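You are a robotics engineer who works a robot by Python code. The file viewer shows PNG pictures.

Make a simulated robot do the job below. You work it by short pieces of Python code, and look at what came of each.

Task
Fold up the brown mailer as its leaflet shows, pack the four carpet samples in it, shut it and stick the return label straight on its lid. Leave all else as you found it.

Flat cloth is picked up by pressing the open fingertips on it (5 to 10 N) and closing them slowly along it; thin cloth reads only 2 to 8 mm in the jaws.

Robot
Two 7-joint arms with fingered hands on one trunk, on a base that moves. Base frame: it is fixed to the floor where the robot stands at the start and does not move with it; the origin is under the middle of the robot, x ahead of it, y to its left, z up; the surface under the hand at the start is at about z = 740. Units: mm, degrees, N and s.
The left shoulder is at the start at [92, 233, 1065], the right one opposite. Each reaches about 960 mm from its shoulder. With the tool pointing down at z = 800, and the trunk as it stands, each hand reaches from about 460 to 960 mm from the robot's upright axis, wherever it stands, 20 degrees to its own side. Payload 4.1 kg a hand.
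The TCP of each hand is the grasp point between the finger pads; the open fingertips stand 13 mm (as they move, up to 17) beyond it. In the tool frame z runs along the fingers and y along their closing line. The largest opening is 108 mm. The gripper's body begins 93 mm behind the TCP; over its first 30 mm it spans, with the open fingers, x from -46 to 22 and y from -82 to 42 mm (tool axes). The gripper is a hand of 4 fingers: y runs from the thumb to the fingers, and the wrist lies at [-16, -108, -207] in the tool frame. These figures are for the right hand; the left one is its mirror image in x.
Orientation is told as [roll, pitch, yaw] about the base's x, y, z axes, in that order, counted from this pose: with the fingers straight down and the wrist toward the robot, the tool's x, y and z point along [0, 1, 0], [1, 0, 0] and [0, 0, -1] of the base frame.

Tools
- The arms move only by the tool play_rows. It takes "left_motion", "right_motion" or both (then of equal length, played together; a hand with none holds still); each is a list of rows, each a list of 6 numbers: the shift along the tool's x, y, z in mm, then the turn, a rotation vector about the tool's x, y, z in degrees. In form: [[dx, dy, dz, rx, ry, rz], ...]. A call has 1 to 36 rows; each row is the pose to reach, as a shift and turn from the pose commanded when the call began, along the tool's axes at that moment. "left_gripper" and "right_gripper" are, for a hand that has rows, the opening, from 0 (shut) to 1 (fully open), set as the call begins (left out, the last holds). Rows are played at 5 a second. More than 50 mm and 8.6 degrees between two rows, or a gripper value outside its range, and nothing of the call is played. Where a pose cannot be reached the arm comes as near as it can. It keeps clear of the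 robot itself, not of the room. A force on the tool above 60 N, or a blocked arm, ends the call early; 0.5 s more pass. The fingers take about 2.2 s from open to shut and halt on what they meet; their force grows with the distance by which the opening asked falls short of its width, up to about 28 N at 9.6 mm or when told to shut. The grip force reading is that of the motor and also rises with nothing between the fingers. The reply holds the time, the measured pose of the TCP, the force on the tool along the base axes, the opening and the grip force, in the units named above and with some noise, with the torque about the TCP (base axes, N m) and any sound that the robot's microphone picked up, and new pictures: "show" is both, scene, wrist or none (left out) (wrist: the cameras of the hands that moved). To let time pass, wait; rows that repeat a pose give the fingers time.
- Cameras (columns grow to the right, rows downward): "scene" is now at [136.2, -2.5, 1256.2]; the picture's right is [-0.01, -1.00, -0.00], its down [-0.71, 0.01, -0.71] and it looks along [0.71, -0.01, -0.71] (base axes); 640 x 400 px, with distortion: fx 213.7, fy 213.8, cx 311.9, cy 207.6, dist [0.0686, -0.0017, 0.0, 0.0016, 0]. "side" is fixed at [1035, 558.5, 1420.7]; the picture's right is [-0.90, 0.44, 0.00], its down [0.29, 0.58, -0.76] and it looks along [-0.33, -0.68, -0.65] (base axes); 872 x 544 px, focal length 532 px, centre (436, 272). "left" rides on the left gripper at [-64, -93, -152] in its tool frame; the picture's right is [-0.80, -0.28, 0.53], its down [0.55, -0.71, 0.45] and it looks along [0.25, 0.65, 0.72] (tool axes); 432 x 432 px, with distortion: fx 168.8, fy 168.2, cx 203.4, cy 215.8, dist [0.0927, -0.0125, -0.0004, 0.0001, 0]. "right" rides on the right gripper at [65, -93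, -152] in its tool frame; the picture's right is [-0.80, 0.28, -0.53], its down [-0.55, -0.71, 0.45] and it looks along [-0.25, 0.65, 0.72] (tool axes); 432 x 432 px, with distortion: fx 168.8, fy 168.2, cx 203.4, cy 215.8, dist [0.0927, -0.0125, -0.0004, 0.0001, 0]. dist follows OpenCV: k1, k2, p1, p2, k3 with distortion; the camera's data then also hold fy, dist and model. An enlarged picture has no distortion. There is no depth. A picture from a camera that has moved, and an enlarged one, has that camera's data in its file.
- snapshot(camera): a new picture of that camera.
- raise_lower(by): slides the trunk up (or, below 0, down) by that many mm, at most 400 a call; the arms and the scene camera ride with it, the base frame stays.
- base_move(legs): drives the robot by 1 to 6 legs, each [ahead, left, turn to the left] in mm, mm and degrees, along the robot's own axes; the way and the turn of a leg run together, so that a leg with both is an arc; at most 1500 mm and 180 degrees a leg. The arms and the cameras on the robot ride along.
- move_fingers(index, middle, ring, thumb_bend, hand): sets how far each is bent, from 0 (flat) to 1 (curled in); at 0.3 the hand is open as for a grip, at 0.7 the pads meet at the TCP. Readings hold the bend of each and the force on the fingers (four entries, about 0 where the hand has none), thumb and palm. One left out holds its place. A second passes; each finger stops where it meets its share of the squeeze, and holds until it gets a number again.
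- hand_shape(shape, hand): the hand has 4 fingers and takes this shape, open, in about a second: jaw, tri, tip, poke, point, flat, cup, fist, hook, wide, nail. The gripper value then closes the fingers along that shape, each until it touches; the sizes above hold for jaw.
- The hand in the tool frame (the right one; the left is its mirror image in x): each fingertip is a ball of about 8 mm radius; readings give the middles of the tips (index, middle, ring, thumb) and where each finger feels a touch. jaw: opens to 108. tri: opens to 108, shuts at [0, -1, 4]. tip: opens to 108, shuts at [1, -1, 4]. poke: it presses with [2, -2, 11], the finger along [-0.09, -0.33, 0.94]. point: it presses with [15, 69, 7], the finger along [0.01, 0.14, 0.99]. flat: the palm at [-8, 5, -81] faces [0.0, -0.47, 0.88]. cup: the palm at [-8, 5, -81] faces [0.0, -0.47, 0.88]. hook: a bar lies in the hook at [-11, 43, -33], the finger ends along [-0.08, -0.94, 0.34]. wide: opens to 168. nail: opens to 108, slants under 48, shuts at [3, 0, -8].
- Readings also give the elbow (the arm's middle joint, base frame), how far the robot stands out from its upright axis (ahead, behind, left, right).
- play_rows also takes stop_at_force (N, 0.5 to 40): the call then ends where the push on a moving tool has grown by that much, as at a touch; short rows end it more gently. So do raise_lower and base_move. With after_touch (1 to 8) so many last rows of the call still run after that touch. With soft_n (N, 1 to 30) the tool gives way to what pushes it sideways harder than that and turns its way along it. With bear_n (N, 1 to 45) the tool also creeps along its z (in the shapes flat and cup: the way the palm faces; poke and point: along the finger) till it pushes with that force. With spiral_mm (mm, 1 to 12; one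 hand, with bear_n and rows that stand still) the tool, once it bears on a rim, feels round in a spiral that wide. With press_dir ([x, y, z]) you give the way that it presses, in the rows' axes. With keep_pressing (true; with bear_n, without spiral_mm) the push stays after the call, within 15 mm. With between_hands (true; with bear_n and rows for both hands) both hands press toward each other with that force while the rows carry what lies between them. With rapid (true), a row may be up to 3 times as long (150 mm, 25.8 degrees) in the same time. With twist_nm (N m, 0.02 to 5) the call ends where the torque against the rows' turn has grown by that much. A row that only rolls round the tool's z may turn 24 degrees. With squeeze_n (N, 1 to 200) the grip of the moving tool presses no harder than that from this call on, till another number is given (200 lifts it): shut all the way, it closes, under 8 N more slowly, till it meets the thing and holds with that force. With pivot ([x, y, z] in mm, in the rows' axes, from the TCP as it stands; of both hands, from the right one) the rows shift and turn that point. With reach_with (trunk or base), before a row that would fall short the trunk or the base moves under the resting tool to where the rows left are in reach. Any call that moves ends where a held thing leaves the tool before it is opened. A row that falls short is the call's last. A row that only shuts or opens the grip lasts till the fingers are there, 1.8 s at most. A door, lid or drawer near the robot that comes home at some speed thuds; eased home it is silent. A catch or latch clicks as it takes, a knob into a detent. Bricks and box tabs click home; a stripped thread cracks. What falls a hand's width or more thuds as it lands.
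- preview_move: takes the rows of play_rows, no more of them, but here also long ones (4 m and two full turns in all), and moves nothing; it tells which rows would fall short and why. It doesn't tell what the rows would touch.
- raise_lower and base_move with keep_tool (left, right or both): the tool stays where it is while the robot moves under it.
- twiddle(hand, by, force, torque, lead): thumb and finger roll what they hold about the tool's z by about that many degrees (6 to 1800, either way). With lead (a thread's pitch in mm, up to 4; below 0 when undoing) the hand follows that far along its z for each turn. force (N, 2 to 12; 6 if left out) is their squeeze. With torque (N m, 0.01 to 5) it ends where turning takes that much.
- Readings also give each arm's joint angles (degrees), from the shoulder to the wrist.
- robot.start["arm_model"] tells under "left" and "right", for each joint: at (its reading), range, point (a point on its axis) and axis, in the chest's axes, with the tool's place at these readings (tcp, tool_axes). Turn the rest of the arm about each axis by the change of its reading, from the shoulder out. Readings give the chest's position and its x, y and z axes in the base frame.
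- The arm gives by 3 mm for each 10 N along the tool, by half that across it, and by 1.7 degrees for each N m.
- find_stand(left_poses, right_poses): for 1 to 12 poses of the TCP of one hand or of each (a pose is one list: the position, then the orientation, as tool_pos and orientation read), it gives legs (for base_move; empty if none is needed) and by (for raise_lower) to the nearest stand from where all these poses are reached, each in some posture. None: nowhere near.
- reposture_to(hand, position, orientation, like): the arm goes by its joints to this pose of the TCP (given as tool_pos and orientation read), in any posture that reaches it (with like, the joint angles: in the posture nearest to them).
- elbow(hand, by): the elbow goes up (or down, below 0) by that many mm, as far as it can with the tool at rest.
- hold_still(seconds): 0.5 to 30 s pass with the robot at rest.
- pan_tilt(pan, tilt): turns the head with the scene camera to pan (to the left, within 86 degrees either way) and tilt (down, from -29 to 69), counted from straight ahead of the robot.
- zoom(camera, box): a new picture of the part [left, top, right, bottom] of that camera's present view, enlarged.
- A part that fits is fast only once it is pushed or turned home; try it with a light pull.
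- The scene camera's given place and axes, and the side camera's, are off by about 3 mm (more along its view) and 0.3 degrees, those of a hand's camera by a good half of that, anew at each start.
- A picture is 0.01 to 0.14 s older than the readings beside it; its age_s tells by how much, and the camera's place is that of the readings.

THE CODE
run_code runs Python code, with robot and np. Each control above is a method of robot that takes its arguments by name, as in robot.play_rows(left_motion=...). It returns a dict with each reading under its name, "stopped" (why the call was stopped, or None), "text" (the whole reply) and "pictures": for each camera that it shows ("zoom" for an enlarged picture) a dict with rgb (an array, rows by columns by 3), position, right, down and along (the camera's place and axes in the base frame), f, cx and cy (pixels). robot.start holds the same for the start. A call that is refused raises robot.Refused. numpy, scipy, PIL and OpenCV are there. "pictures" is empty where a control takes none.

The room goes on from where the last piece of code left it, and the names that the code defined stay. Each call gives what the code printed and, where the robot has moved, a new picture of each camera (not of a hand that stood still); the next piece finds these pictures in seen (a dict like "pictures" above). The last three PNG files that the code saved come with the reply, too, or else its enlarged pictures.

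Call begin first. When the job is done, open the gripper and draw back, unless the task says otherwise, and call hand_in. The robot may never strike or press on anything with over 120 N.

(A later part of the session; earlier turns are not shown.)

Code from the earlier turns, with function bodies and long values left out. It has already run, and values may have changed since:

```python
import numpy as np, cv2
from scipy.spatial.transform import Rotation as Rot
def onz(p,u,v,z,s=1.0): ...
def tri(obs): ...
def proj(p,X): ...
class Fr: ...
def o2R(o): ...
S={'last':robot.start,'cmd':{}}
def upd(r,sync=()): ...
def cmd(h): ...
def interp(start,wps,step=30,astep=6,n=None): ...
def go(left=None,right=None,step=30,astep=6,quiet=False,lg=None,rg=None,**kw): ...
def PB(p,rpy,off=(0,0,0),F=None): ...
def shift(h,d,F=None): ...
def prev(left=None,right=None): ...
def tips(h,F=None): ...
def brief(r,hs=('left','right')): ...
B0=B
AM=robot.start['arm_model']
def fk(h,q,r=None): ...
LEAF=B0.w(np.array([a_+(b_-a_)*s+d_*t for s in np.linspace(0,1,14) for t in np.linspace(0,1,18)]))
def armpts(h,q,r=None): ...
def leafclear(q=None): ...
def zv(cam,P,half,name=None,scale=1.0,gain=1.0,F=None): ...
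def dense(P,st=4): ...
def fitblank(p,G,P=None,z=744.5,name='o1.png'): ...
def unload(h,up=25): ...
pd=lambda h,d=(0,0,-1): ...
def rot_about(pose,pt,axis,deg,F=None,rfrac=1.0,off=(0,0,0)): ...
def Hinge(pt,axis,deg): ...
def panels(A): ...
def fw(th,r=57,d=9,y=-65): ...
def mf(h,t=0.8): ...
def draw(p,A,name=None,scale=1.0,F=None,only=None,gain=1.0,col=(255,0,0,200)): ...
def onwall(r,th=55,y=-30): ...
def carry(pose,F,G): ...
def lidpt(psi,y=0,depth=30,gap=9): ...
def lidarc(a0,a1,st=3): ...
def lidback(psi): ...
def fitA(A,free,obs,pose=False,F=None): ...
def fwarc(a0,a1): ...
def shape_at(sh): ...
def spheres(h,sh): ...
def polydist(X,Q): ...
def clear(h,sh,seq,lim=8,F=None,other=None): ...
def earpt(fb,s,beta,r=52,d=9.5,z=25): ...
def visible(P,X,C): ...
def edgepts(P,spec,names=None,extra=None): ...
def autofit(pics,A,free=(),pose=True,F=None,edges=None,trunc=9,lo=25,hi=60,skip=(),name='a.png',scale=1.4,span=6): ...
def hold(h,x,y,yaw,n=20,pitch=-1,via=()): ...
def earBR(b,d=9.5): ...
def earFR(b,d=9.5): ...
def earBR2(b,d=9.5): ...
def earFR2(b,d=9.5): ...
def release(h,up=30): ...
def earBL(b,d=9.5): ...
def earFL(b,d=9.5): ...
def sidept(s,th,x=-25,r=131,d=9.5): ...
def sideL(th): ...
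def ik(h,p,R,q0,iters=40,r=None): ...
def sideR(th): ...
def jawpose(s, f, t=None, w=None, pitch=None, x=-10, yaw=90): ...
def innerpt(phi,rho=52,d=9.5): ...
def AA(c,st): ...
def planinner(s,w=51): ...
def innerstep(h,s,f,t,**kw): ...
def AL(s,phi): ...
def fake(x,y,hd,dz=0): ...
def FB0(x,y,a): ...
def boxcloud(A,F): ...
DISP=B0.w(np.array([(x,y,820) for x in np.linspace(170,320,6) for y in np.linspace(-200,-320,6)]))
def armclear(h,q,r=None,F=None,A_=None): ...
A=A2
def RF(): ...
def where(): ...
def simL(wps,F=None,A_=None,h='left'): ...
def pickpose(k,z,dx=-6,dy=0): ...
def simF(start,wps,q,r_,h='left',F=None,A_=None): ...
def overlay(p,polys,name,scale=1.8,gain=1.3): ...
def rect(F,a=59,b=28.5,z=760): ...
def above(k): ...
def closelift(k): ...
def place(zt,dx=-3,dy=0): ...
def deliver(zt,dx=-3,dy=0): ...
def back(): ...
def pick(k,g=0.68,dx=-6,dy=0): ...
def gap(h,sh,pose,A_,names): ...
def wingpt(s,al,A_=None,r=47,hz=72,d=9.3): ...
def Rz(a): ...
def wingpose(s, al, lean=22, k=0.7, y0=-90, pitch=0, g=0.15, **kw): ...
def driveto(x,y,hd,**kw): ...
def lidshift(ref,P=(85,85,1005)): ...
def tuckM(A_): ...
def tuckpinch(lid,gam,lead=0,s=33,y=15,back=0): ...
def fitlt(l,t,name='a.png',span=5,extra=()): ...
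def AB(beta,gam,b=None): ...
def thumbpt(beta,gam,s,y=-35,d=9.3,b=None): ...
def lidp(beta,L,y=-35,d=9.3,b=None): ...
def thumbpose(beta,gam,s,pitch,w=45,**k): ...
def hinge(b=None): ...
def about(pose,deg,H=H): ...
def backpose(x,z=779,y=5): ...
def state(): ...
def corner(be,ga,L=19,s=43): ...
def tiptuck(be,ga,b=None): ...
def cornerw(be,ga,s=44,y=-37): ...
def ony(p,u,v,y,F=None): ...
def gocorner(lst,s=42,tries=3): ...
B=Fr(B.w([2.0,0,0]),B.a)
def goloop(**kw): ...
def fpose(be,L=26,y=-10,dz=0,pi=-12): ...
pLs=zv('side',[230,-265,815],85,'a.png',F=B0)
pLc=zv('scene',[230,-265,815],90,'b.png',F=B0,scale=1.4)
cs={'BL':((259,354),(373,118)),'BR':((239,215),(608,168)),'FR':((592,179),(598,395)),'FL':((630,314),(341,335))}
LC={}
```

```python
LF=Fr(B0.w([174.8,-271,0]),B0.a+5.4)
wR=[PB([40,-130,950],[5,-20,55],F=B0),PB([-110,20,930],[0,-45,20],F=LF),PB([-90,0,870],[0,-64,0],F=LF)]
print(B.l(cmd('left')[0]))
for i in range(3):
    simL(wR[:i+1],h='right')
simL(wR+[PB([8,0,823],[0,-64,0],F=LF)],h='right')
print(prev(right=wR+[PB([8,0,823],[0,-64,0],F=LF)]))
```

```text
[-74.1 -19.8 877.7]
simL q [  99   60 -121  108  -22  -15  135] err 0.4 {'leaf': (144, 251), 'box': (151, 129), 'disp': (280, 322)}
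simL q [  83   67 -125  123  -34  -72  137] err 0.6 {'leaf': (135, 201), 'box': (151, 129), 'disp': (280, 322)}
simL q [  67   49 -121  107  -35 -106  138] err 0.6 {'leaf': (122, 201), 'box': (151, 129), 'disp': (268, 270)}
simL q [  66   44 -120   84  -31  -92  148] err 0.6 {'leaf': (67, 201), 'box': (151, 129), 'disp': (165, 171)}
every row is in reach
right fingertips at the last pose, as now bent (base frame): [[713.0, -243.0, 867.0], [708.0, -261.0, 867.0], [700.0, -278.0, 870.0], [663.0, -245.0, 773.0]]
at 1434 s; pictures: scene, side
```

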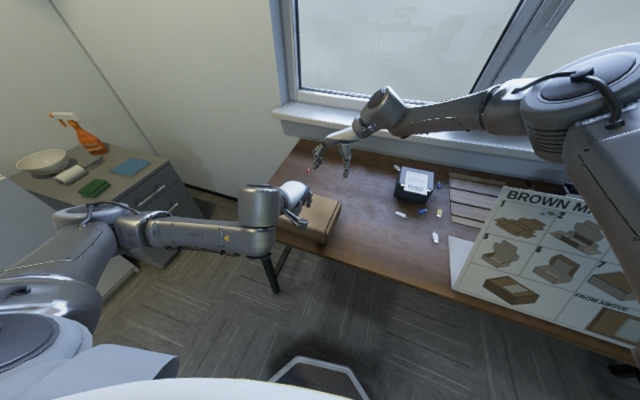

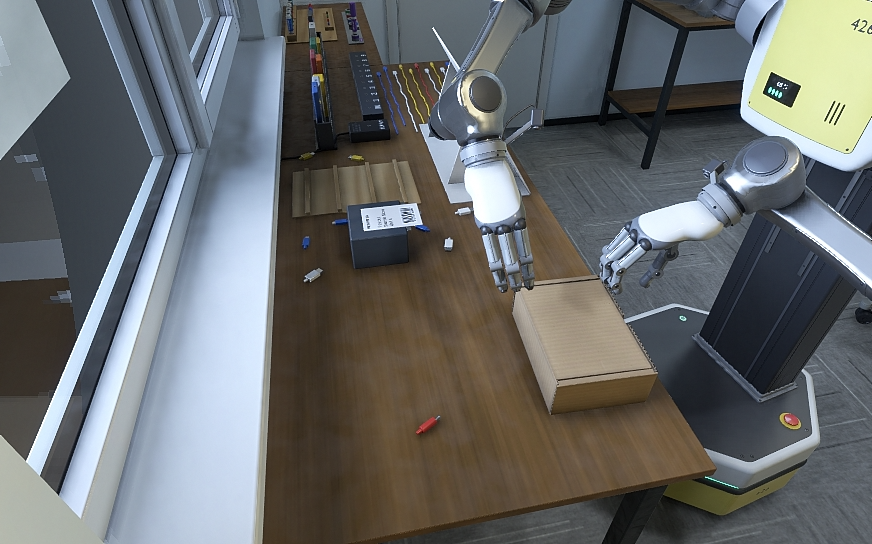

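```python
A.update(lid=90,tuck=90,wL=90,wR=90)
def survey(h,pose,r_=None,n=40,top=4,seed=0):
    rs=np.random.RandomState(seed); rg=np.array(AM[h]['range']); out=[]
    q0=np.array(S['last'][h+'_joint angles'])
    for i in range(n):
        q=np.clip(q0+rs.randn(7)*35,rg[:,0]+5,rg[:,1]-5)
        q,e,a=ik(h,*pose,q,iters=80,r=r_)
        if e>1.5 or a>1: continue
        m=np.minimum(q-rg[:,0],rg[:,1]-q).min(); c=armclear(h,q,r_); L=B0.l(armpts(h,q,r_))
        out.append((np.round(q).astype(int),round(m),c['leaf'][0],c['box'][0],L[4].round(),round(L[14:17,2].min())))
    out.sort(key=lambda o:o[4][2])
    for o in out[::max(1,len(out)//top)]: print('  ',*o)
    return out
G=PB([8,0,823],[0,-64,0],F=LF); LAY=PB([-48,-21,835],[0,-68,0])
for h in ('right','left'):
    for st in [(-610,-247,16.7,0),(-610,-247,16.7,-140)]:
        print(h,'grasp',st); survey(h,G,fake(*st));
    for st in [(-610,-247,16.7,-140),(-750,-290,16.7,-140)]:
        print(h,'lay',st); survey(h,LAY,fake(*st));
```

```text
right grasp (-610, -247, 16.7, 0)
   [  14   10   -8   76 -109  -24  120] 33 103 230 [-333. -478.  799.] 782
   [ 23  30 -41  76 -78 -49 117] 53 78 232 [-257. -564.  856.] 782
   [ 52  45 -96  80 -45 -81 136] 34 63 221 [-135. -573. 1000.] 789
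   [  64   44 -116   82  -33  -89  146] 26 67 216 [-103. -540. 1052.] 795
   [  75   38 -136   84  -19  -96  158] 11 78 211 [ -82. -488. 1098.] 802
right grasp (-610, -247, 16.7, -140)
   [ 21 -12   7  97 -45 -16  29] 11 88 212 [-349. -333.  674.] 797
   [ 39  48 -59  97 -48 -67 106] 47 40 240 [-174. -617.  828.] 779
   [  67   56 -102  100  -33  -85  129] 30 48 224 [-108. -598.  972.] 786
   [  81   53 -121  101  -25  -91  141] 24 56 218 [ -90. -562. 1032.] 792
   [  90   49 -136  103  -17  -95  151] 11 68 213 [ -82. -522. 1074.] 797
right lay (-610, -247, 16.7, -140)
   [ 24  -9 -58  90 -86 -77  75] 14 289 155 [-351. -318.  679.] 775
   [ 42   0 -73  91 -67 -99  80] 16 189 155 [-246. -325.  731.] 774
   [  44    1  -76   91  -64 -102   81] 13 178 155 [-231. -323.  744.] 774
   [  47    2  -79   92  -61 -105   83] 10 171 155 [-219. -321.  755.] 774
   [  51    3  -82   92  -56 -109   85] 6 165 155 [-201. -317.  774.] 774
right lay (-750, -290, 16.7, -140)
   [ 40  -9 -47  68 -79 -69  87] 14 335 155 [-412. -328.  734.] 774
   [ 63   6 -83  73 -40 -97 102] 18 243 155 [-297. -346.  840.] 775
   [  74    8  -97   76  -24 -105  113] 10 255 155 [-272. -332.  901.] 777
   [  97    3 -125   84   14 -110  141] 5 344 155 [-282. -269. 1031.] 788
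   [ 115   -9 -145   89   42 -100  164] 2 456 155 [-359. -193. 1103.] 801
left grasp (-610, -247, 16.7, 0)
   [ 52 -18 -49  20 -98 -49 136] 5 127 148 [-307.  -99.  932.] 789
   [ 55 -16 -67  21 -79 -53 136] 7 127 146 [-299.  -93.  939.] 789
   [ 59 -14 -88  23 -56 -58 137] 9 126 144 [-289.  -85.  950.] 790
   [  63  -14 -102   24  -42  -61  139] 9 125 143 [-281.  -81.  961.] 791
left grasp (-610, -247, 16.7, -140)
   [ 48 -15 -40  50 -83 -43 100] 8 148 126 [-314.  -77.  776.] 778
   [ 57  -8 -61  52 -61 -55 105] 15 145 93 [-280.  -35.  808.] 779
   [ 65  -3 -77  54 -45 -63 112] 20 141 76 [-254.  -13.  848.] 780
   [ 74  -1 -92  56 -32 -70 119] 22 136 79 [-234.   -6.  892.] 782
left lay (-610, -247, 16.7, -140)
   [ -4   4 -26 126 -40 -21  37] 18 488 155 [-618.   14.  632.] 789
   [  8  31 -41 124 -65 -41  83] 20 506 155 [-588.  195.  686.] 774
   [ 29  50 -67 125 -64 -66 101] 19 506 155 [-509.  301.  796.] 774
   [ 43  54 -84 125 -61 -78 109] 19 506 155 [-461.  322.  860.] 776
left lay (-750, -290, 16.7, -140)
   [ 14  -1 -14 106 -26 -16  26] 22 486 155 [-628.  -26.  652.] 795
   [ 21  24 -31 100 -63 -27  88] 44 506 155 [-627.  127.  693.] 774
   [ 38  45 -60 102 -60 -51 112] 42 506 155 [-584.  241.  811.] 776
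   [ 50  50 -77 102 -56 -62 121] 42 506 155 [-552.  263.  876.] 779
at 1434 s; pictures: none, as the robot has not moved
```

```python
w=[PB([90,-60,1060],[14,0,75])]
simL(w,h='right'); t=prev(right=w); print(t[:60])
if t.startswith('every'):
    r=go(right=w,left=[PB([-60,-40,1010],[0,-25,0])],step=30)
    r=upd(robot.raise_lower(by=-100),('left','right')); brief(r)
    print(leafclear())
    wL=[PB([-20,-130,925],[0,-45,0],F=B0),PB([-90,20,900],[0,-60,0],F=LF),PB([-70,0,850],[0,-64,0],F=LF)]
    for i in range(3): simL(wL[:i+1])
    simL(wL+[G]); print(prev(left=wL+[G]))
```

```text
simL q [ 110   37 -118   67  -11   45  135] err 0.0 {'leaf': (262, 350), 'box': (313, 316), 'disp': (324, 363)}
every row is in reach
right fingertips at the last pose, as 
left B [ -60.2  -43.6 1010.4] rpyB [  0.4 -24.7  -0.1] F [0.4 0.8 0.2] w 45.2 ff [0.0, 0.1, 0.2, 0.1, 0.0, 0.0] q [  35   22  -38  144    0 -106   44]
right B [  89.5  -61.7 1060.8] rpyB [14.1 -0.  75.1] F [-0.4  0.9 -0.3] w 92.3 ff [0.0, 0.0, 0.0, 0.1, 0.0, 0.1] q [ 110   37 -118   68  -11   45  136]
left B [-61.  -42.4 910.4] rpyB [  0.4 -24.9  -0.3] F [-0.6  0.6 -0.4] w 45.2 ff [0.0, 0.0, 0.0, 0.1, 0.0, 0.0] q [  35   22  -37  144    0 -106   44]
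right B [ 87.6 -60.8 960.9] rpyB [14.   0.  75.1] F [ 0.1 -1.  -0.6] w 92.3 ff [0.0, 0.0, 0.0, 0.1, 0.0, 0.0] q [ 111   37 -119   68  -11   45  135]
249
simL q [ 38  13 -52 123 -24 -80  52] err 0.0 {'leaf': (372, 305), 'box': (190, 214), 'disp': (405, 392)}
simL q [ 45  -4 -59  84 -54 -65  78] err 0.1 {'leaf': (189, 113), 'box': (138, 214), 'disp': (283, 270)}
simL q [ 45  -5 -62  70 -64 -61  94] err 0.1 {'leaf': (157, 77), 'box': (131, 214), 'disp': (247, 239)}
simL q [ 54  -9 -62  47 -67 -54 111] err 0.2 {'leaf': (142, 77), 'box': (99, 214), 'disp': (168, 162)}
every row is in reach
left fingertips at the last pose, as now bent (base frame): [[699.0, -258.0, 848.0], [704.0, -240.0, 848.0], [707.0, -223.0, 850.0], [676.0, -239.0, 794.0]]
at 1438 s; pictures: scene, right, left, side
```

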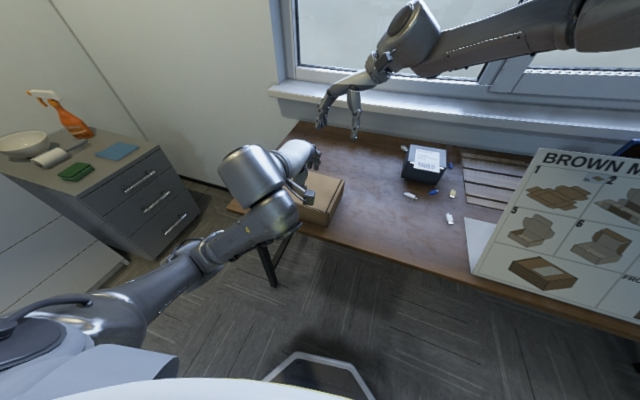

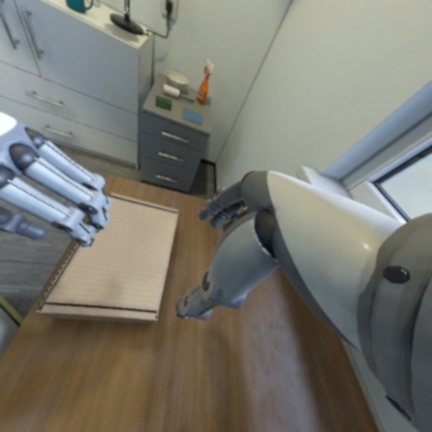

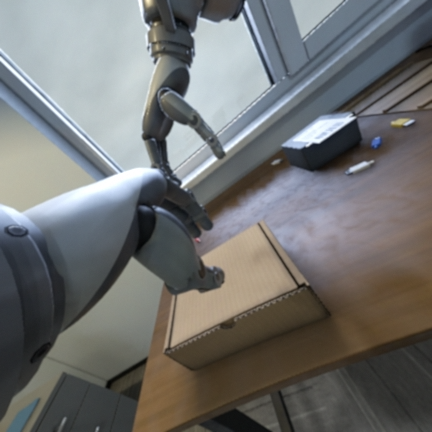

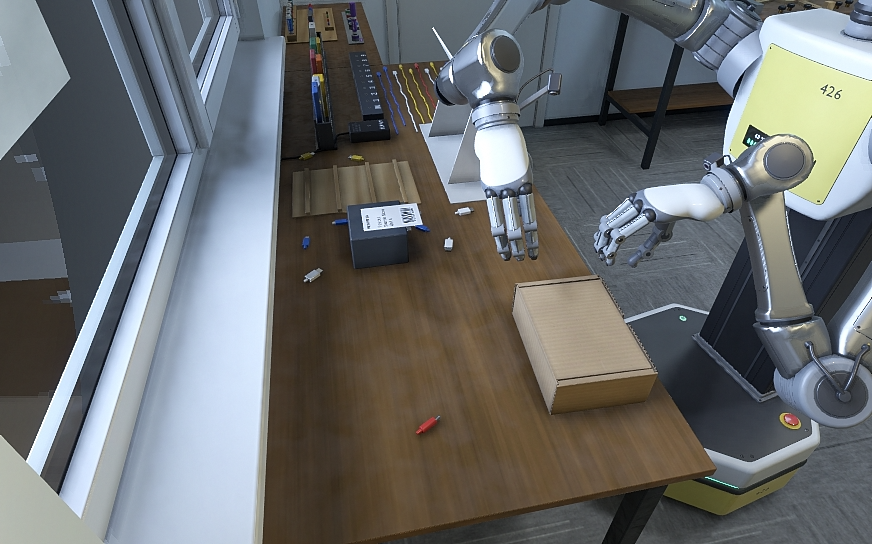

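```python
r=go(right=[shift('right',[0,30,70])],step=30,quiet=True)
r=go(left=wL[:2],step=30,astep=5,lg=0.42)
print(armclear('left',S['last']['left_joint angles']),B0.l(S['last']['left_elbow']))
pA=zv('left',[50,0,818],90,'a.png',F=LF,scale=2)
simL([wL[2],G])
```

```text
left B [ 115.5 -317.1  899.9] rpyB [ -0.6 -60.1   0.8] F [-0.1 -0.1 -0.2] w 45.2 ff [0.0, 0.0, 0.0, 0.0, 0.0, 0.0] q [ 50   0 -64  85 -49 -70  83]
{'leaf': (191, 115), 'box': (128, 288), 'disp': (285, 272)} [-300.7   17.4  810.8]
simL q [ 57  -7 -68  48 -60 -58 112] err 0.2 {'leaf': (141, 77), 'box': (92, 291), 'disp': (168, 162)}
at 1443 s; pictures: scene, right, left, side, a.png
```

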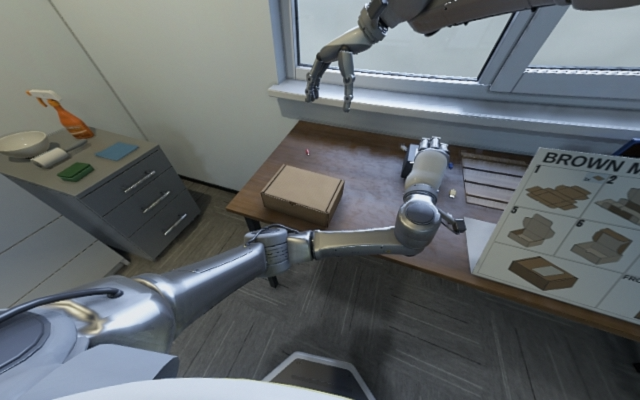

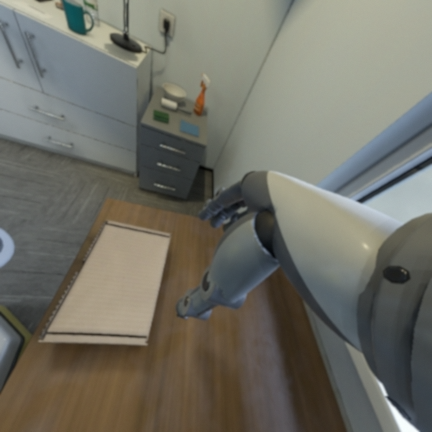

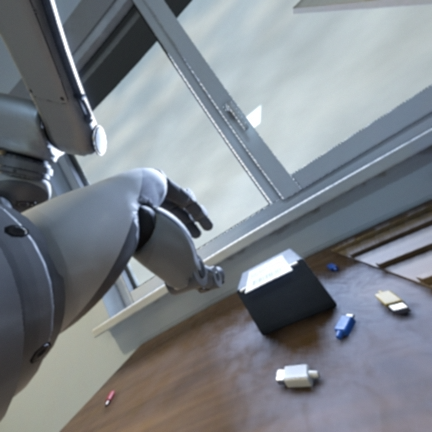

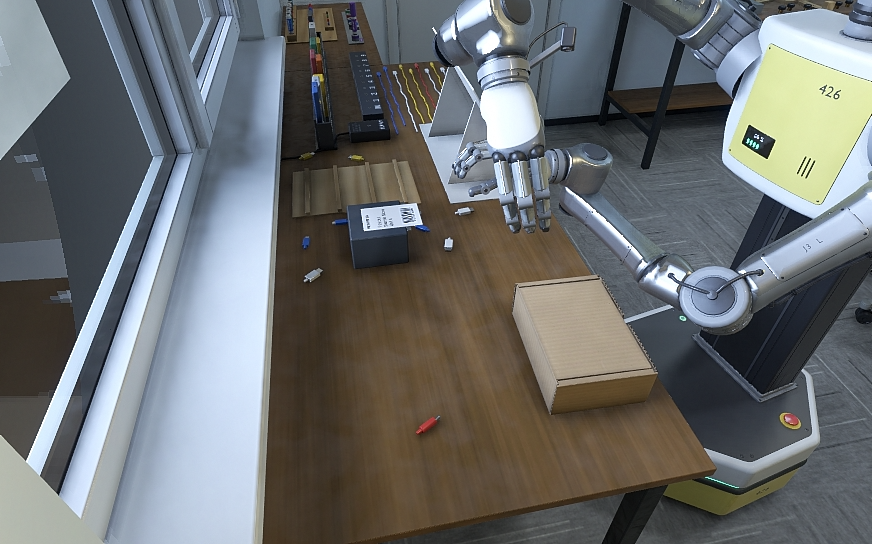

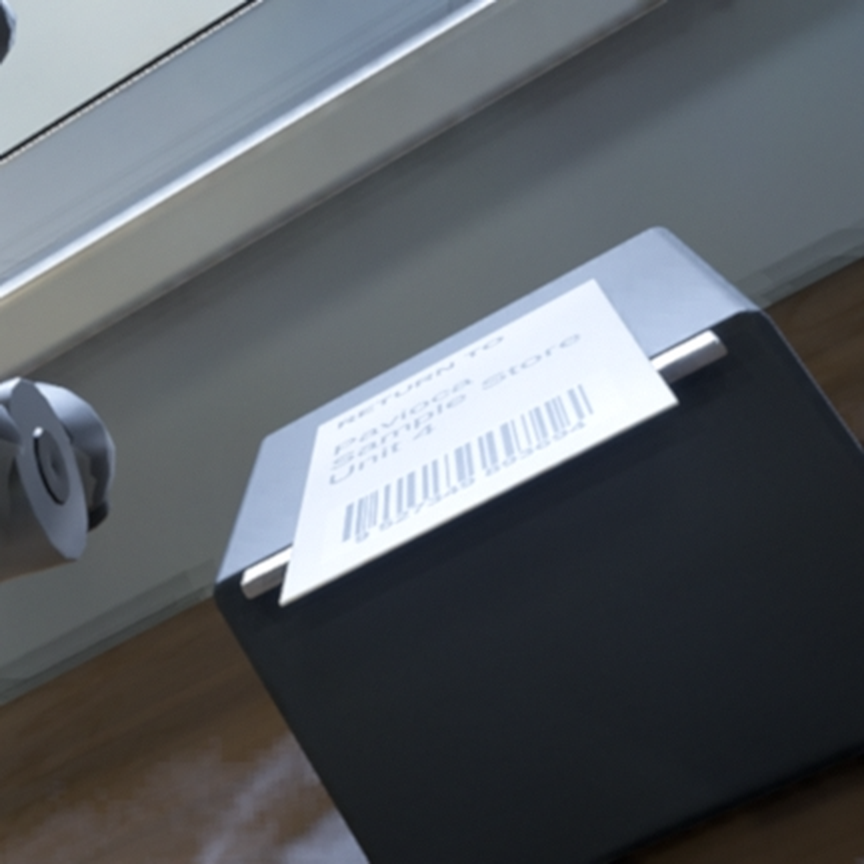

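```python
r=upd(robot.elbow(hand='left',by=60),('left',)); print(B0.l(r['left_elbow']), np.round(r['left_joint angles']))
ca={'BL':(318,427),'BR':(594,279),'FR':(678,404),'FL':(279,604)}
for k in ca:
    X,res=tri([(pLs,*cs[k][0],1.0),(pA,*ca[k],2)]); print(k,LF.l(X).round(1),res)
simL([wL[2],G])
r=go(left=[PB([-50,0,850],[0,-64,0],F=LF)],step=20)
print(armclear('left',S['last']['left_joint angles']),B0.l(S['last']['left_elbow']))
pB=zv('left',[30,0,818],80,'a.png',F=LF,scale=2)
pS=zv('side',[0,0,820],90,'b.png',F=LF)
```

```text
[-262.    47.4  873.2] [ 61.   6. -77.  87. -39. -80.  94.]
BL [113.8  34.1 817.1] [1.7, 1.7]
BR [113.7 -41.4 817.5] [1.4, 1.4]
FR [ -0.3 -41.9 817.2] [1.4, 1.4]
FL [  0.1  33.6 816.8] [1.8, 1.8]
simL q [ 64  -4 -83  51 -46 -65 117] err 0.2 {'leaf': (138, 77), 'box': (85, 291), 'disp': (168, 162)}
left B [ 153.1 -334.5  846.9] rpyB [  0.8 -63.7   0.1] F [-0.5  0.5 -0.1] w 45.2 ff [0.0, 0.0, 0.1, 0.1, 0.0, 0.1] q [ 61   1 -81  70 -45 -74 105]
{'leaf': (157, 76), 'box': (100, 296), 'disp': (234, 225)} [-262.7   19.   864.3]
at 1445 s; pictures: scene, left, side, a.png, b.png
```

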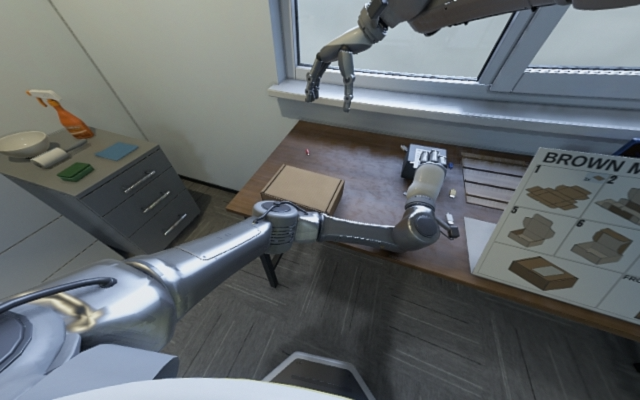

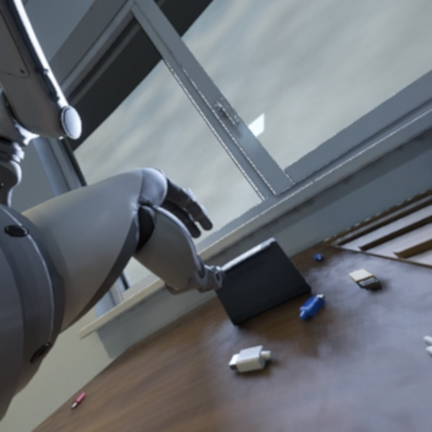

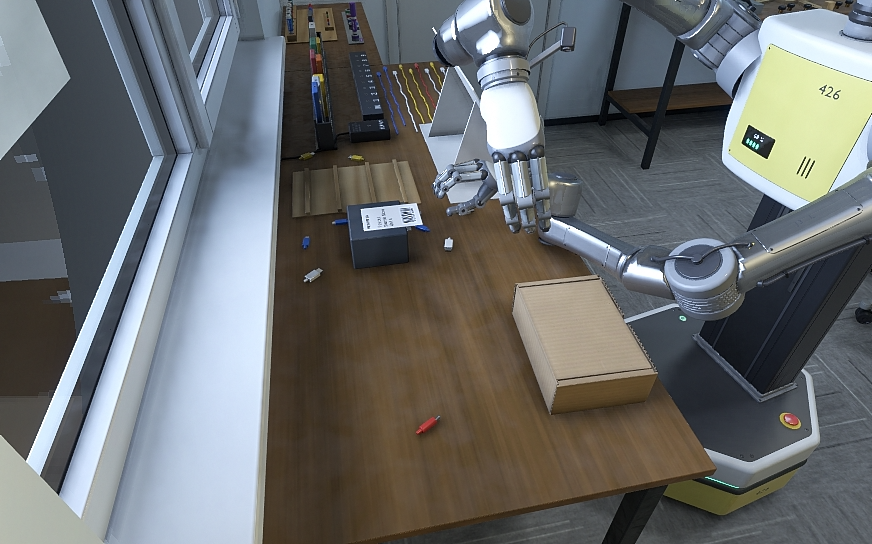

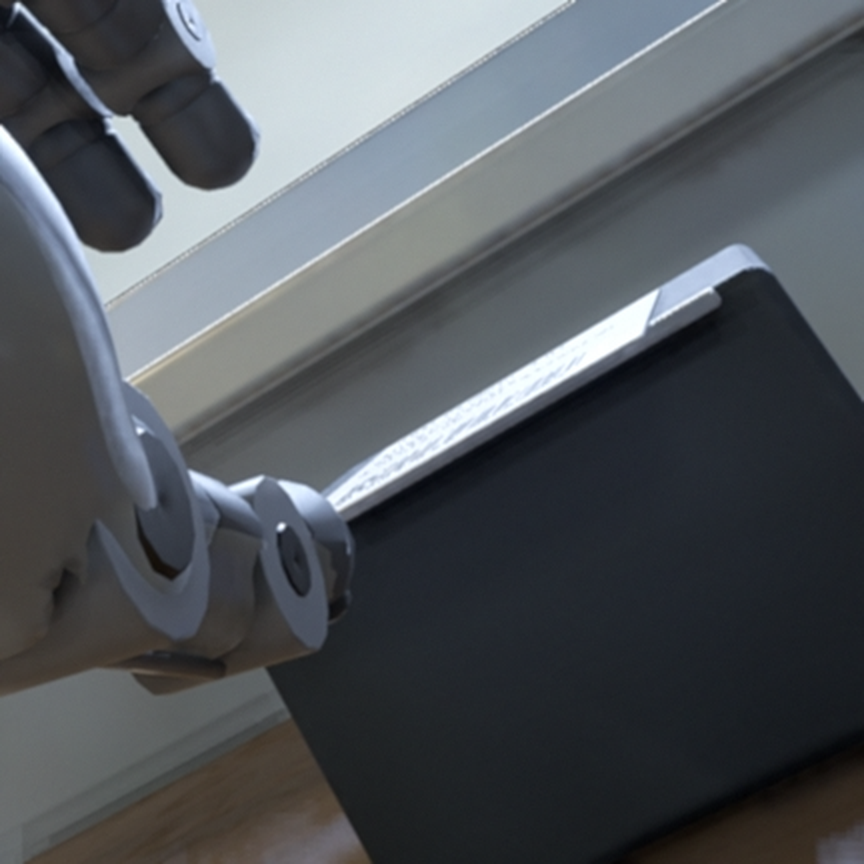

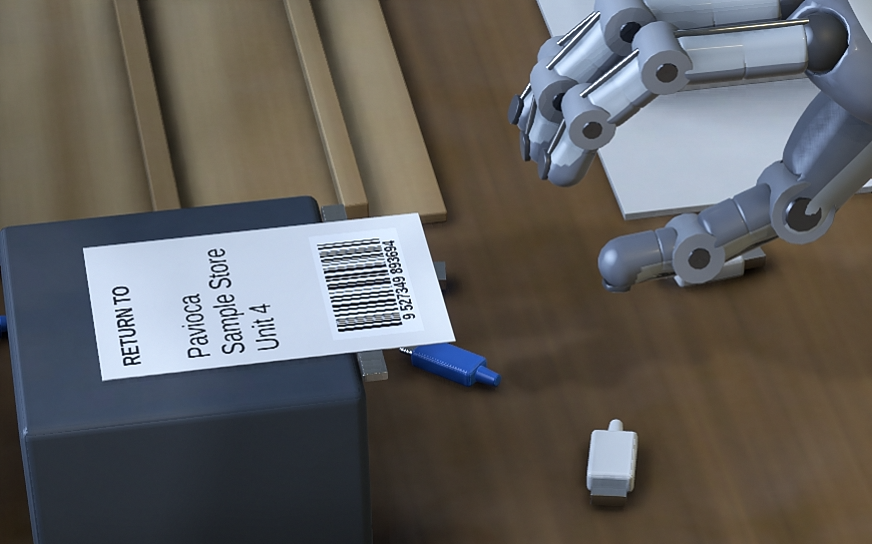

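```python
T=tips('left',LF); print(T.round(1)); print(proj(pS,LF.w(T)).round(0))
pk=zv('side',[70,45,780],75,'c.png',F=LF,gain=2.0)
G=PB([11,-4,821.5],[0,-64,0],F=LF)
r=go(left=[PB([-25,-4,823],[0,-64,0],F=LF)],step=10,quiet=True)
print(armclear('left',S['last']['left_joint angles']),B0.l(S['last']['left_elbow']))
r=go(left=[G],step=6,stop_at_force=4)
print(armclear('left',S['last']['left_joint angles']),B0.l(S['last']['left_elbow']),tips('left',LF).round(1))
pB=zv('left',[10,-4,818],60,'a.png',F=LF,scale=2,gain=1.3)
pS=zv('side',[10,0,820],70,'b.png',F=LF)
```

```text
[[-34.4  -8.2 871.3]
 [-35.4  11.8 872.1]
 [-37.8  29.3 873.7]
 [-61.9   4.5 819.9]]
[[534. 114.]
 [548. 144.]
 [566. 168.]
 [622. 260.]]
left B [ 166.8 -342.6  854. ] rpyB [ -1.2 -63.9   1.1] F [ 0.1 -0.4 -0.5] w 45.2 ff [0.1, 0.0, 0.0, 0.0, 0.0, 0.0] q [ 62   0 -81  67 -44 -72 107]
  >> ['the left forearm leant on something, up to 60 N', 'hardest press of base, trunk or arm so far: 60 N', 'stopped in row 4 (left hand): the arm was blocked (forearm on something outside); the commanded pose is now the measured one']
{'leaf': (150, 70), 'box': (97, 302), 'disp': (220, 212)} [-256.2    5.7  873.7]
left B [ 197.1 -349.7  850.9] rpyB [ -2.3 -64.4   1.8] F [ 0.3 -0.  -0.3] w 45.2 ff [0.0, 0.1, 0.0, 0.0, 0.0, 0.1] q [ 68  -2 -85  58 -40 -70 115]
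  >> ['the left forearm leant on something, up to 62 N', 'hardest press of base, trunk or arm so far: 61 N', 'stopped in row 8 (left hand): the arm was blocked (forearm on something outside); the commanded pose is now the measured one']
{'leaf': (135, 72), 'box': (98, 307), 'disp': (189, 183)} [-243.9   -9.2  894.1] [[  9.  -23.6 875.7]
 [  8.4  -3.5 876. ]
 [  6.3  14.  877.3]
 [-17.6 -11.6 823.7]]
at 1450 s; hardest press of base, trunk or arm so far: 61 N; pictures: scene, left, side, c.png, a.png, b.png
```

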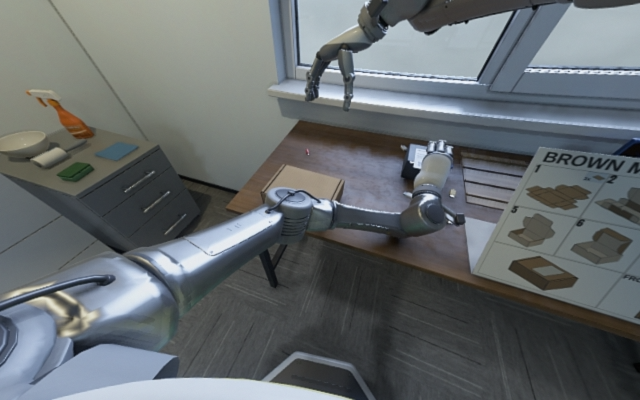

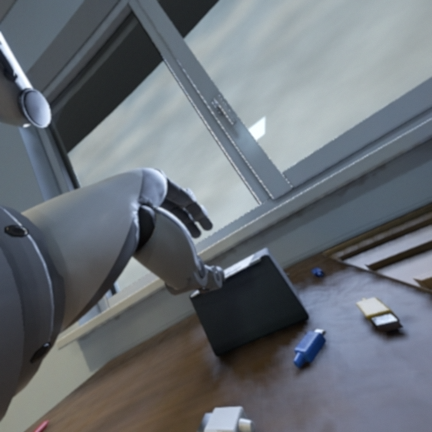

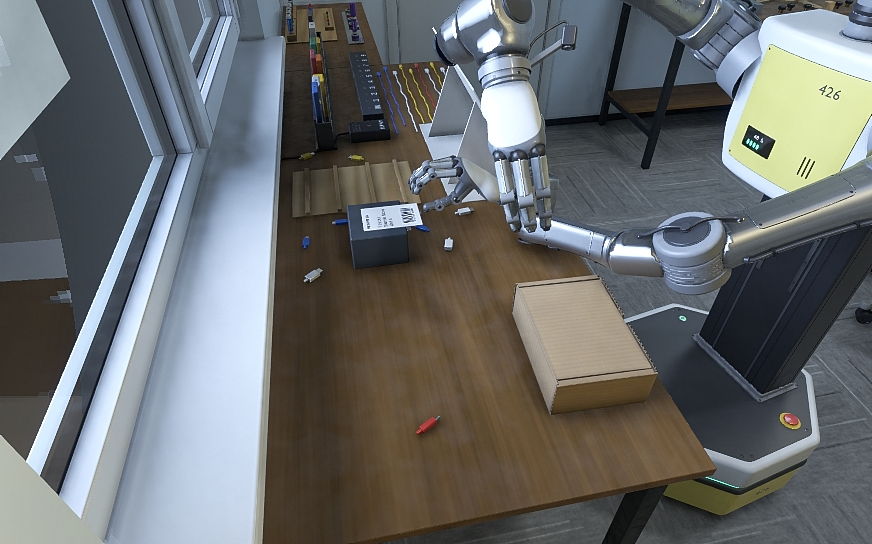

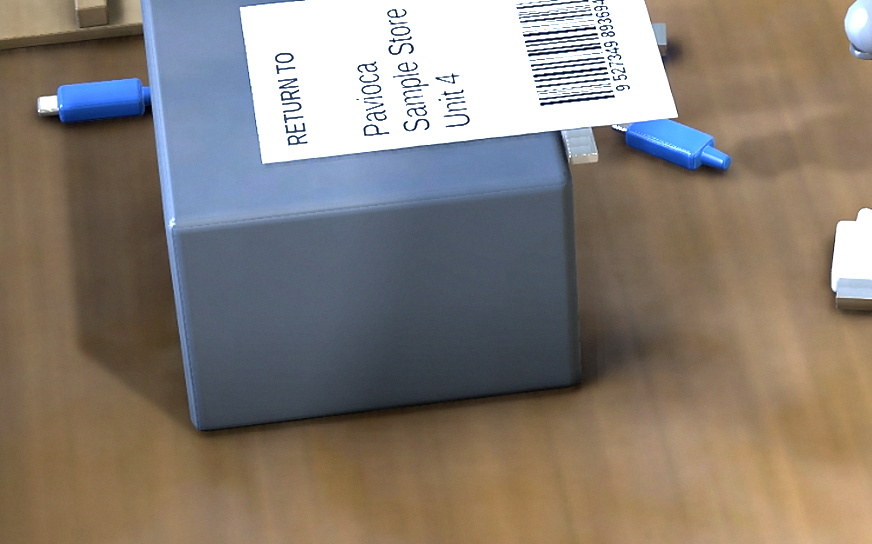

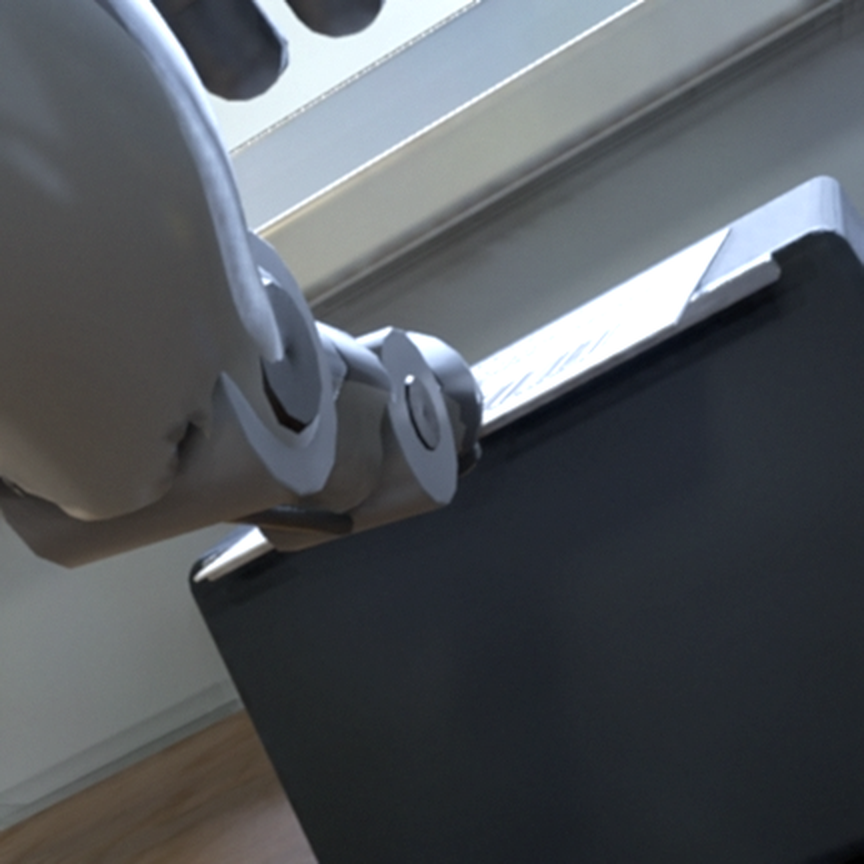

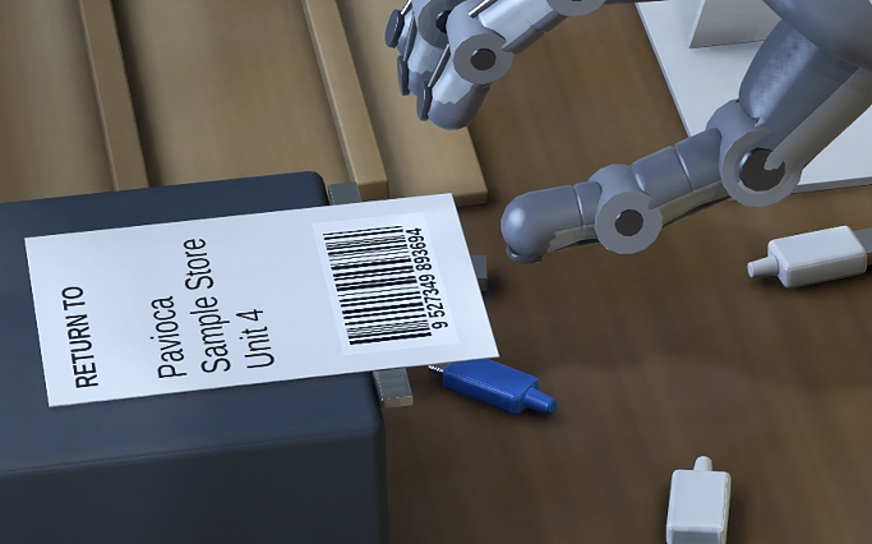

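```python
q=np.array(S['last']['left_joint angles']); p,R,Pj,Ax=fk('left',q)
print('wrist',B0.l(Pj[5]).round(),'j6 axis',(Ax[5]@B0.R).round(2),'j5 axis',(Ax[4]@B0.R).round(2),'j7 pt',B0.l(Pj[6]).round(),'j7 axis',(Ax[6]@B0.R).round(2),'elbow',B0.l(Pj[3]).round())
pw=zv('scene',B0.l(Pj[5])+[0,60,-30],170,'a.png',F=B0,scale=1.4,gain=1.3)
r=go(left=[shift('left',[-30,0,70],LF)],step=15)
q=np.array(S['last']['left_joint angles']); p,R,Pj,Ax=fk('left',q)
pw2=zv('scene',B0.l(Pj[5])+[0,60,-30],170,'b.png',F=B0,scale=1.4,gain=1.3)
pw3=zv('side',B0.l(Pj[5])+[0,60,-30],170,'c.png',F=B0,gain=1.2)
```

```text
wrist [ -69. -288.  845.] j6 axis [ 0.1  0.4 -0.9] j5 axis [-0.5  0.8  0.3] j7 pt [ -15. -284.  856.] j7 axis [-1.  -0.1 -0.2] elbow [-243.   -8.  897.]
left B [ 166.3 -350.3  921. ] rpyB [ -2.3 -64.4   1.8] F [ 1.  -0.1 -0.1] w 45.2 ff [0.0, 0.1, 0.0, 0.0, 0.1, 0.0] q [ 70   2 -80  73 -37 -76 103]
  >> ['hardest press of base, trunk or arm so far: 61 N']
at 1451 s; hardest press of base, trunk or arm so far: 61 N; pictures: scene, left, side, a.png, b.png, c.png
```

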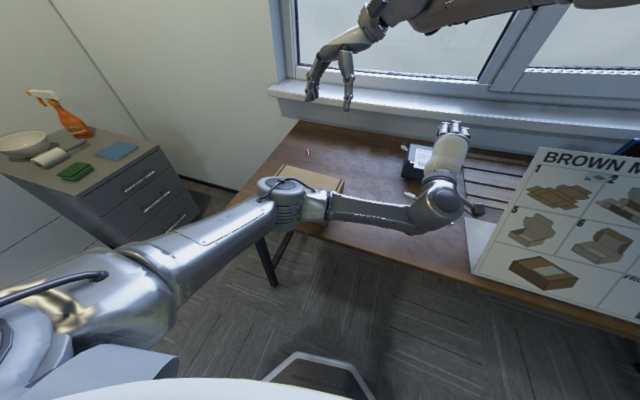

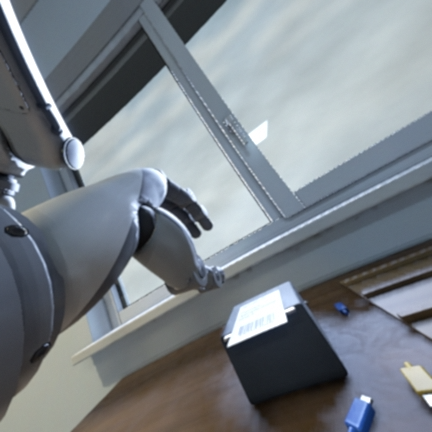

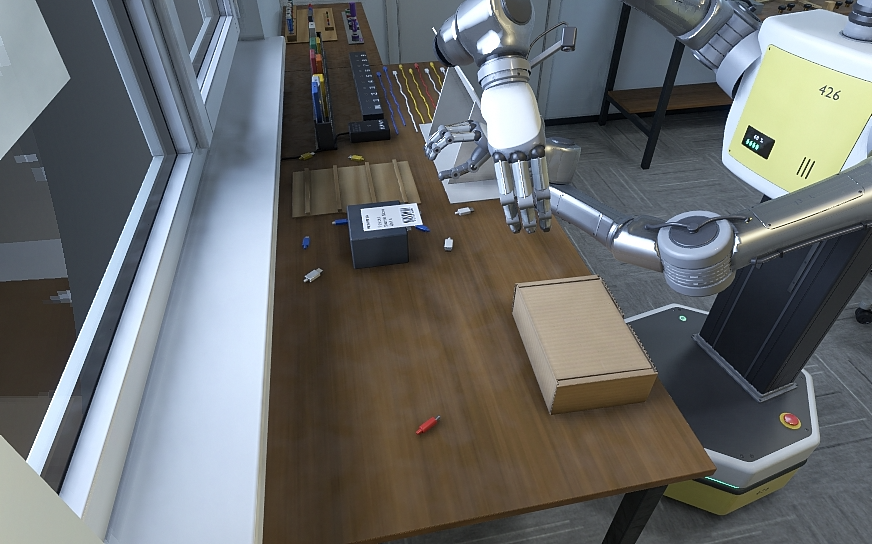

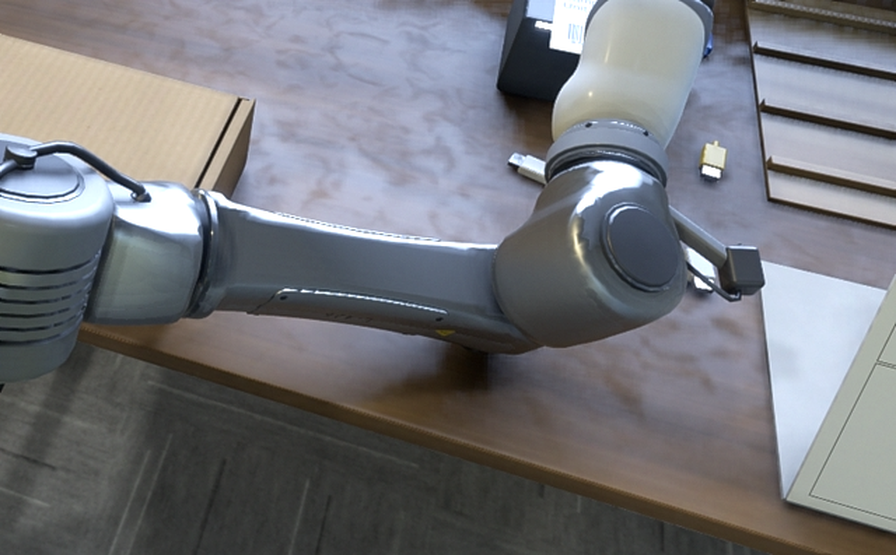

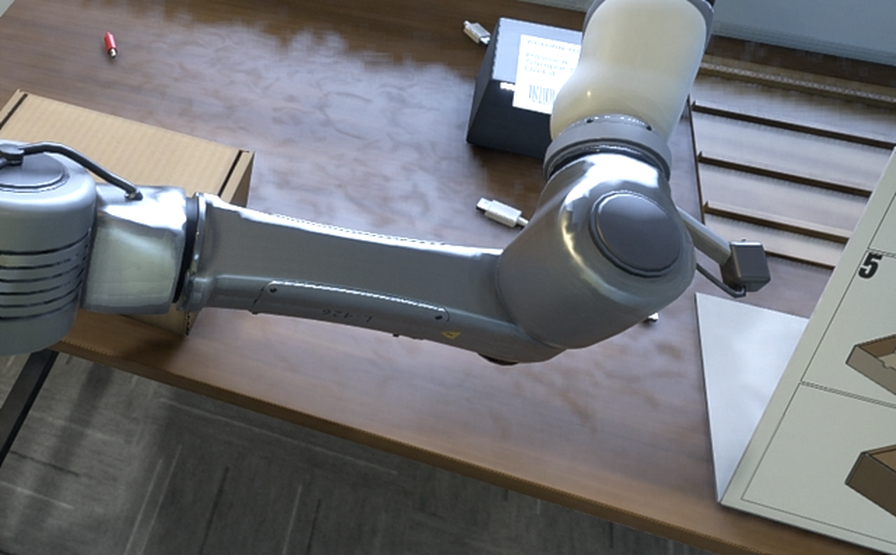

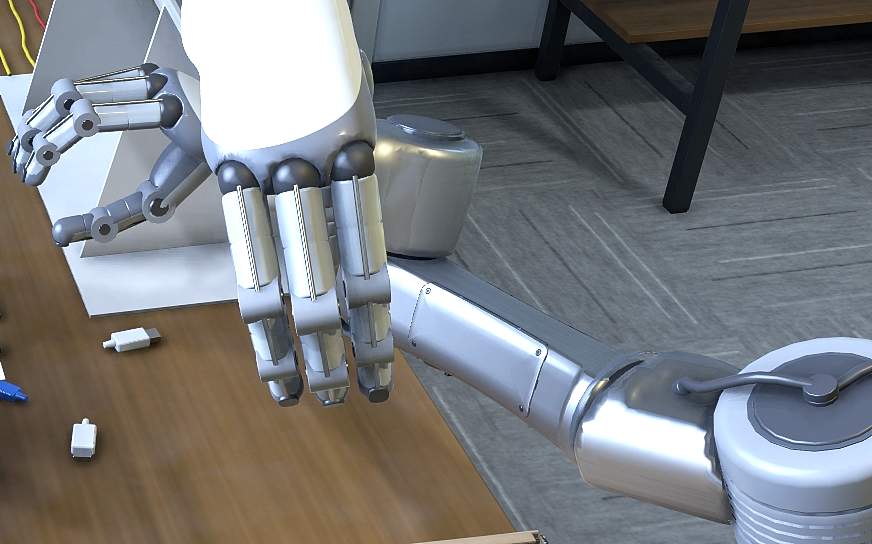

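```python
_go=go
def go(*a,**k):
    r=_go(*a,**k)
    if (r['stopped'] and 'blocked' in r['stopped']) or 'leant' in r['text']: raise RuntimeError('ARM BLOCKED: '+str(r['stopped']))
    return r
def spheres(h,q,r=None):
    p,R,Pj,Ax=fk(h,q,r); sg=1 if h=='right' else -1; out=[]
    for t in np.linspace(0,1,5): out.append((Pj[2]+(Pj[3]-Pj[2])*t,60))
    for s in (-1,1): out.append((Pj[3]+Ax[3]*35*s,65))
    for s in (-1,1):   # both sides, to be safe
        for t in np.linspace(0.3,1,6): out.append((Pj[3]+(Pj[5]+s*Ax[5]*72-Pj[3])*t,45))
    out+=[(Pj[5],60),(Pj[6],45),(p+R@np.array([65*sg,-93,-152]),28),(p+R@np.array([-15*sg,-40,-130]),48),(p+R@np.array([-12*sg,0,-90]),42)]
    return np.array([o[0] for o in out]),np.array([o[1] for o in out])
def allclear(h,q,qo=None,r=None):
    C,rad=spheres(h,q,r); o={}; L=B0.l(C)
    dx=np.maximum(-170-L[:,0],0); dz=np.maximum(L[:,2]-741,0); o['table']=(np.hypot(dx,dz)-rad).min()
    for n,X in (('leaf',LEAF),('box',boxcloud(A,B)),('disp',DISP)): o[n]=(np.linalg.norm(X[:,None]-C[None],axis=2).min(0)-rad).min()
    oh='left' if h=='right' else 'right'; C2,r2=spheres(oh,S['last'][oh+'_joint angles'] if qo is None else qo,r)
    o['arm']=(np.linalg.norm(C[:,None]-C2[None],axis=2)-rad[:,None]-r2[None]).min()
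    return {k:int(v) for k,v in o.items()}
def simA(h,wps,start=None,q=None,qo=None,r=None):
    wps=[wps] if isinstance(wps,tuple) else wps
    q=np.array(S['last'][h+'_joint angles']) if q is None else q; me=0; mc={}; rg=np.array(AM[h]['range']); mm=999
    for p,R in interp(start or cmd(h),wps,40,10):
        q,e,a=ik(h,p,R,q,r=r); me=max(me,e); mm=min(mm,np.minimum(q-rg[:,0],rg[:,1]-q).min())
        for k,v in allclear(h,q,qo,r).items(): mc[k]=min(mc.get(k,v),v)
    print('simA',h,np.round(q).astype(int),'err',round(me,1),'lim',round(mm),mc); return q
def UP(p,th,F=None,yaw=0,off=(0,0,0)):
    F=F or B
    R=F.R@o2R([0,-th,yaw])@Rot.from_euler('z',180,degrees=True).as_matrix(); return (F.w(p)-R@np.array(off,float),R)
print(allclear('left',S['last']['left_joint angles']), allclear('left',[68,-2,-85,58,-40,-70,115]))
print(B0.l(fk('right',S['last']['right_joint angles'])[2]).round())
wRup=[PB([60,-20,1170],[14,0,75])]; qr=simA('right',wRup)
w1=PB([-90,20,920],[0,-25,0],F=LF); q1=simA('left',[w1],qo=qr)
roll=[fk('left',q1+np.array([0,0,0,0,0,0,-d]))[:2] for d in (45,90,135,180)]
print([LF.l(x[0]).round() for x in roll])
q2=simA('left',roll,start=w1,q=q1,qo=qr)
w3=[UP([-70,0,880],80,LF),UP([-50,-4,830],80,LF),UP([11,-4,819],80,LF)]
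q3=simA('left',w3,start=roll[-1],q=q2,qo=qr)
print(allclear('left',q3,qr))
```

```text
{'table': 59, 'leaf': 38, 'box': 54, 'disp': 143, 'arm': 150} {'table': -3, 'leaf': 44, 'box': 28, 'disp': 71, 'arm': 216}
[[-491. -386. 1056.]
 [-454. -442. 1085.]
 [-354. -430. 1141.]
 [-114. -376. 1252.]
 [ -28. -307. 1248.]
 [  75.  -98. 1229.]
 [  71.  -63. 1186.]]
simA right [ 125   31 -120   48   -4   67  145] err 0.0 lim 27 {'table': 367, 'leaf': 226, 'box': 299, 'disp': 366, 'arm': 161}
simA left [ 71   4 -62  92   7 -91  74] err 0.1 lim 24 {'table': 94, 'leaf': 56, 'box': 68, 'disp': 151, 'arm': 103}
[array([-90.,  52., 920.]), array([-80.,  74., 939.]), array([-65.,  75., 967.]), array([-54.,  52., 987.])]
simA left [ 115   15 -110   99   40  -66  -56] err 0.3 lim 24 {'table': 120, 'leaf': 107, 'box': 82, 'disp': 165, 'arm': 82}
simA left [ 102   -4 -112   64   62  -50  -80] err 0.0 lim 19 {'table': 51, 'leaf': 49, 'box': 179, 'disp': 30, 'arm': 90}
{'table': 51, 'leaf': 55, 'box': 179, 'disp': 30, 'arm': 182}
at 1451 s; hardest press of base, trunk or arm so far: 61 N; pictures: none, as the robot has not moved
```

```python
t=prev(right=wRup); print(t[:40]); assert t.startswith('every')
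r=go(right=wRup,step=30,quiet=True)
t=prev(left=[w1]+roll+w3); print(t[:300]); assert t.startswith('every')
r=go(left=[w1],step=25,astep=6,quiet=True); q1=np.array(S['last']['left_joint angles']); print(q1,allclear('left',q1))
for x in roll:
    r=go(left=[x],step=25,astep=7,quiet=True); qq=np.array(S['last']['left_joint angles']); print(np.round(qq),allclear('left',qq))
simA('left',w3)
r=go(left=[w3[0]],step=20); print(allclear('left',S['last']['left_joint angles']))
pA=zv('left',[40,0,818],90,'a.png',F=LF,scale=2)
pk2=zv('side',[-40,0,860],160,'b.png',F=LF)
```

```text
every row is in reach
right fingertips a
left hand would fall short: row 5, 6, 7, 8 (row 5: the arm would meet the robot's body; short by 7.0 mm and 61.0 degrees; another posture of the arm reaches the last pose; with reach_with the robot looks for a place from which the rows are in reach)
left fingertips at the last pose, as now bent (bas
Traceback (most recent call last):
  File "code221", line 3, in <module>
    t=prev(left=[w1]+roll+w3); print(t[:300]); assert t.startswith('every')
                                                      ~~~~~~~~~~~~^^^^^^^^^
AssertionError
at 1454 s; hardest press of base, trunk or arm so far: 61 N; pictures: scene, right, side
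```

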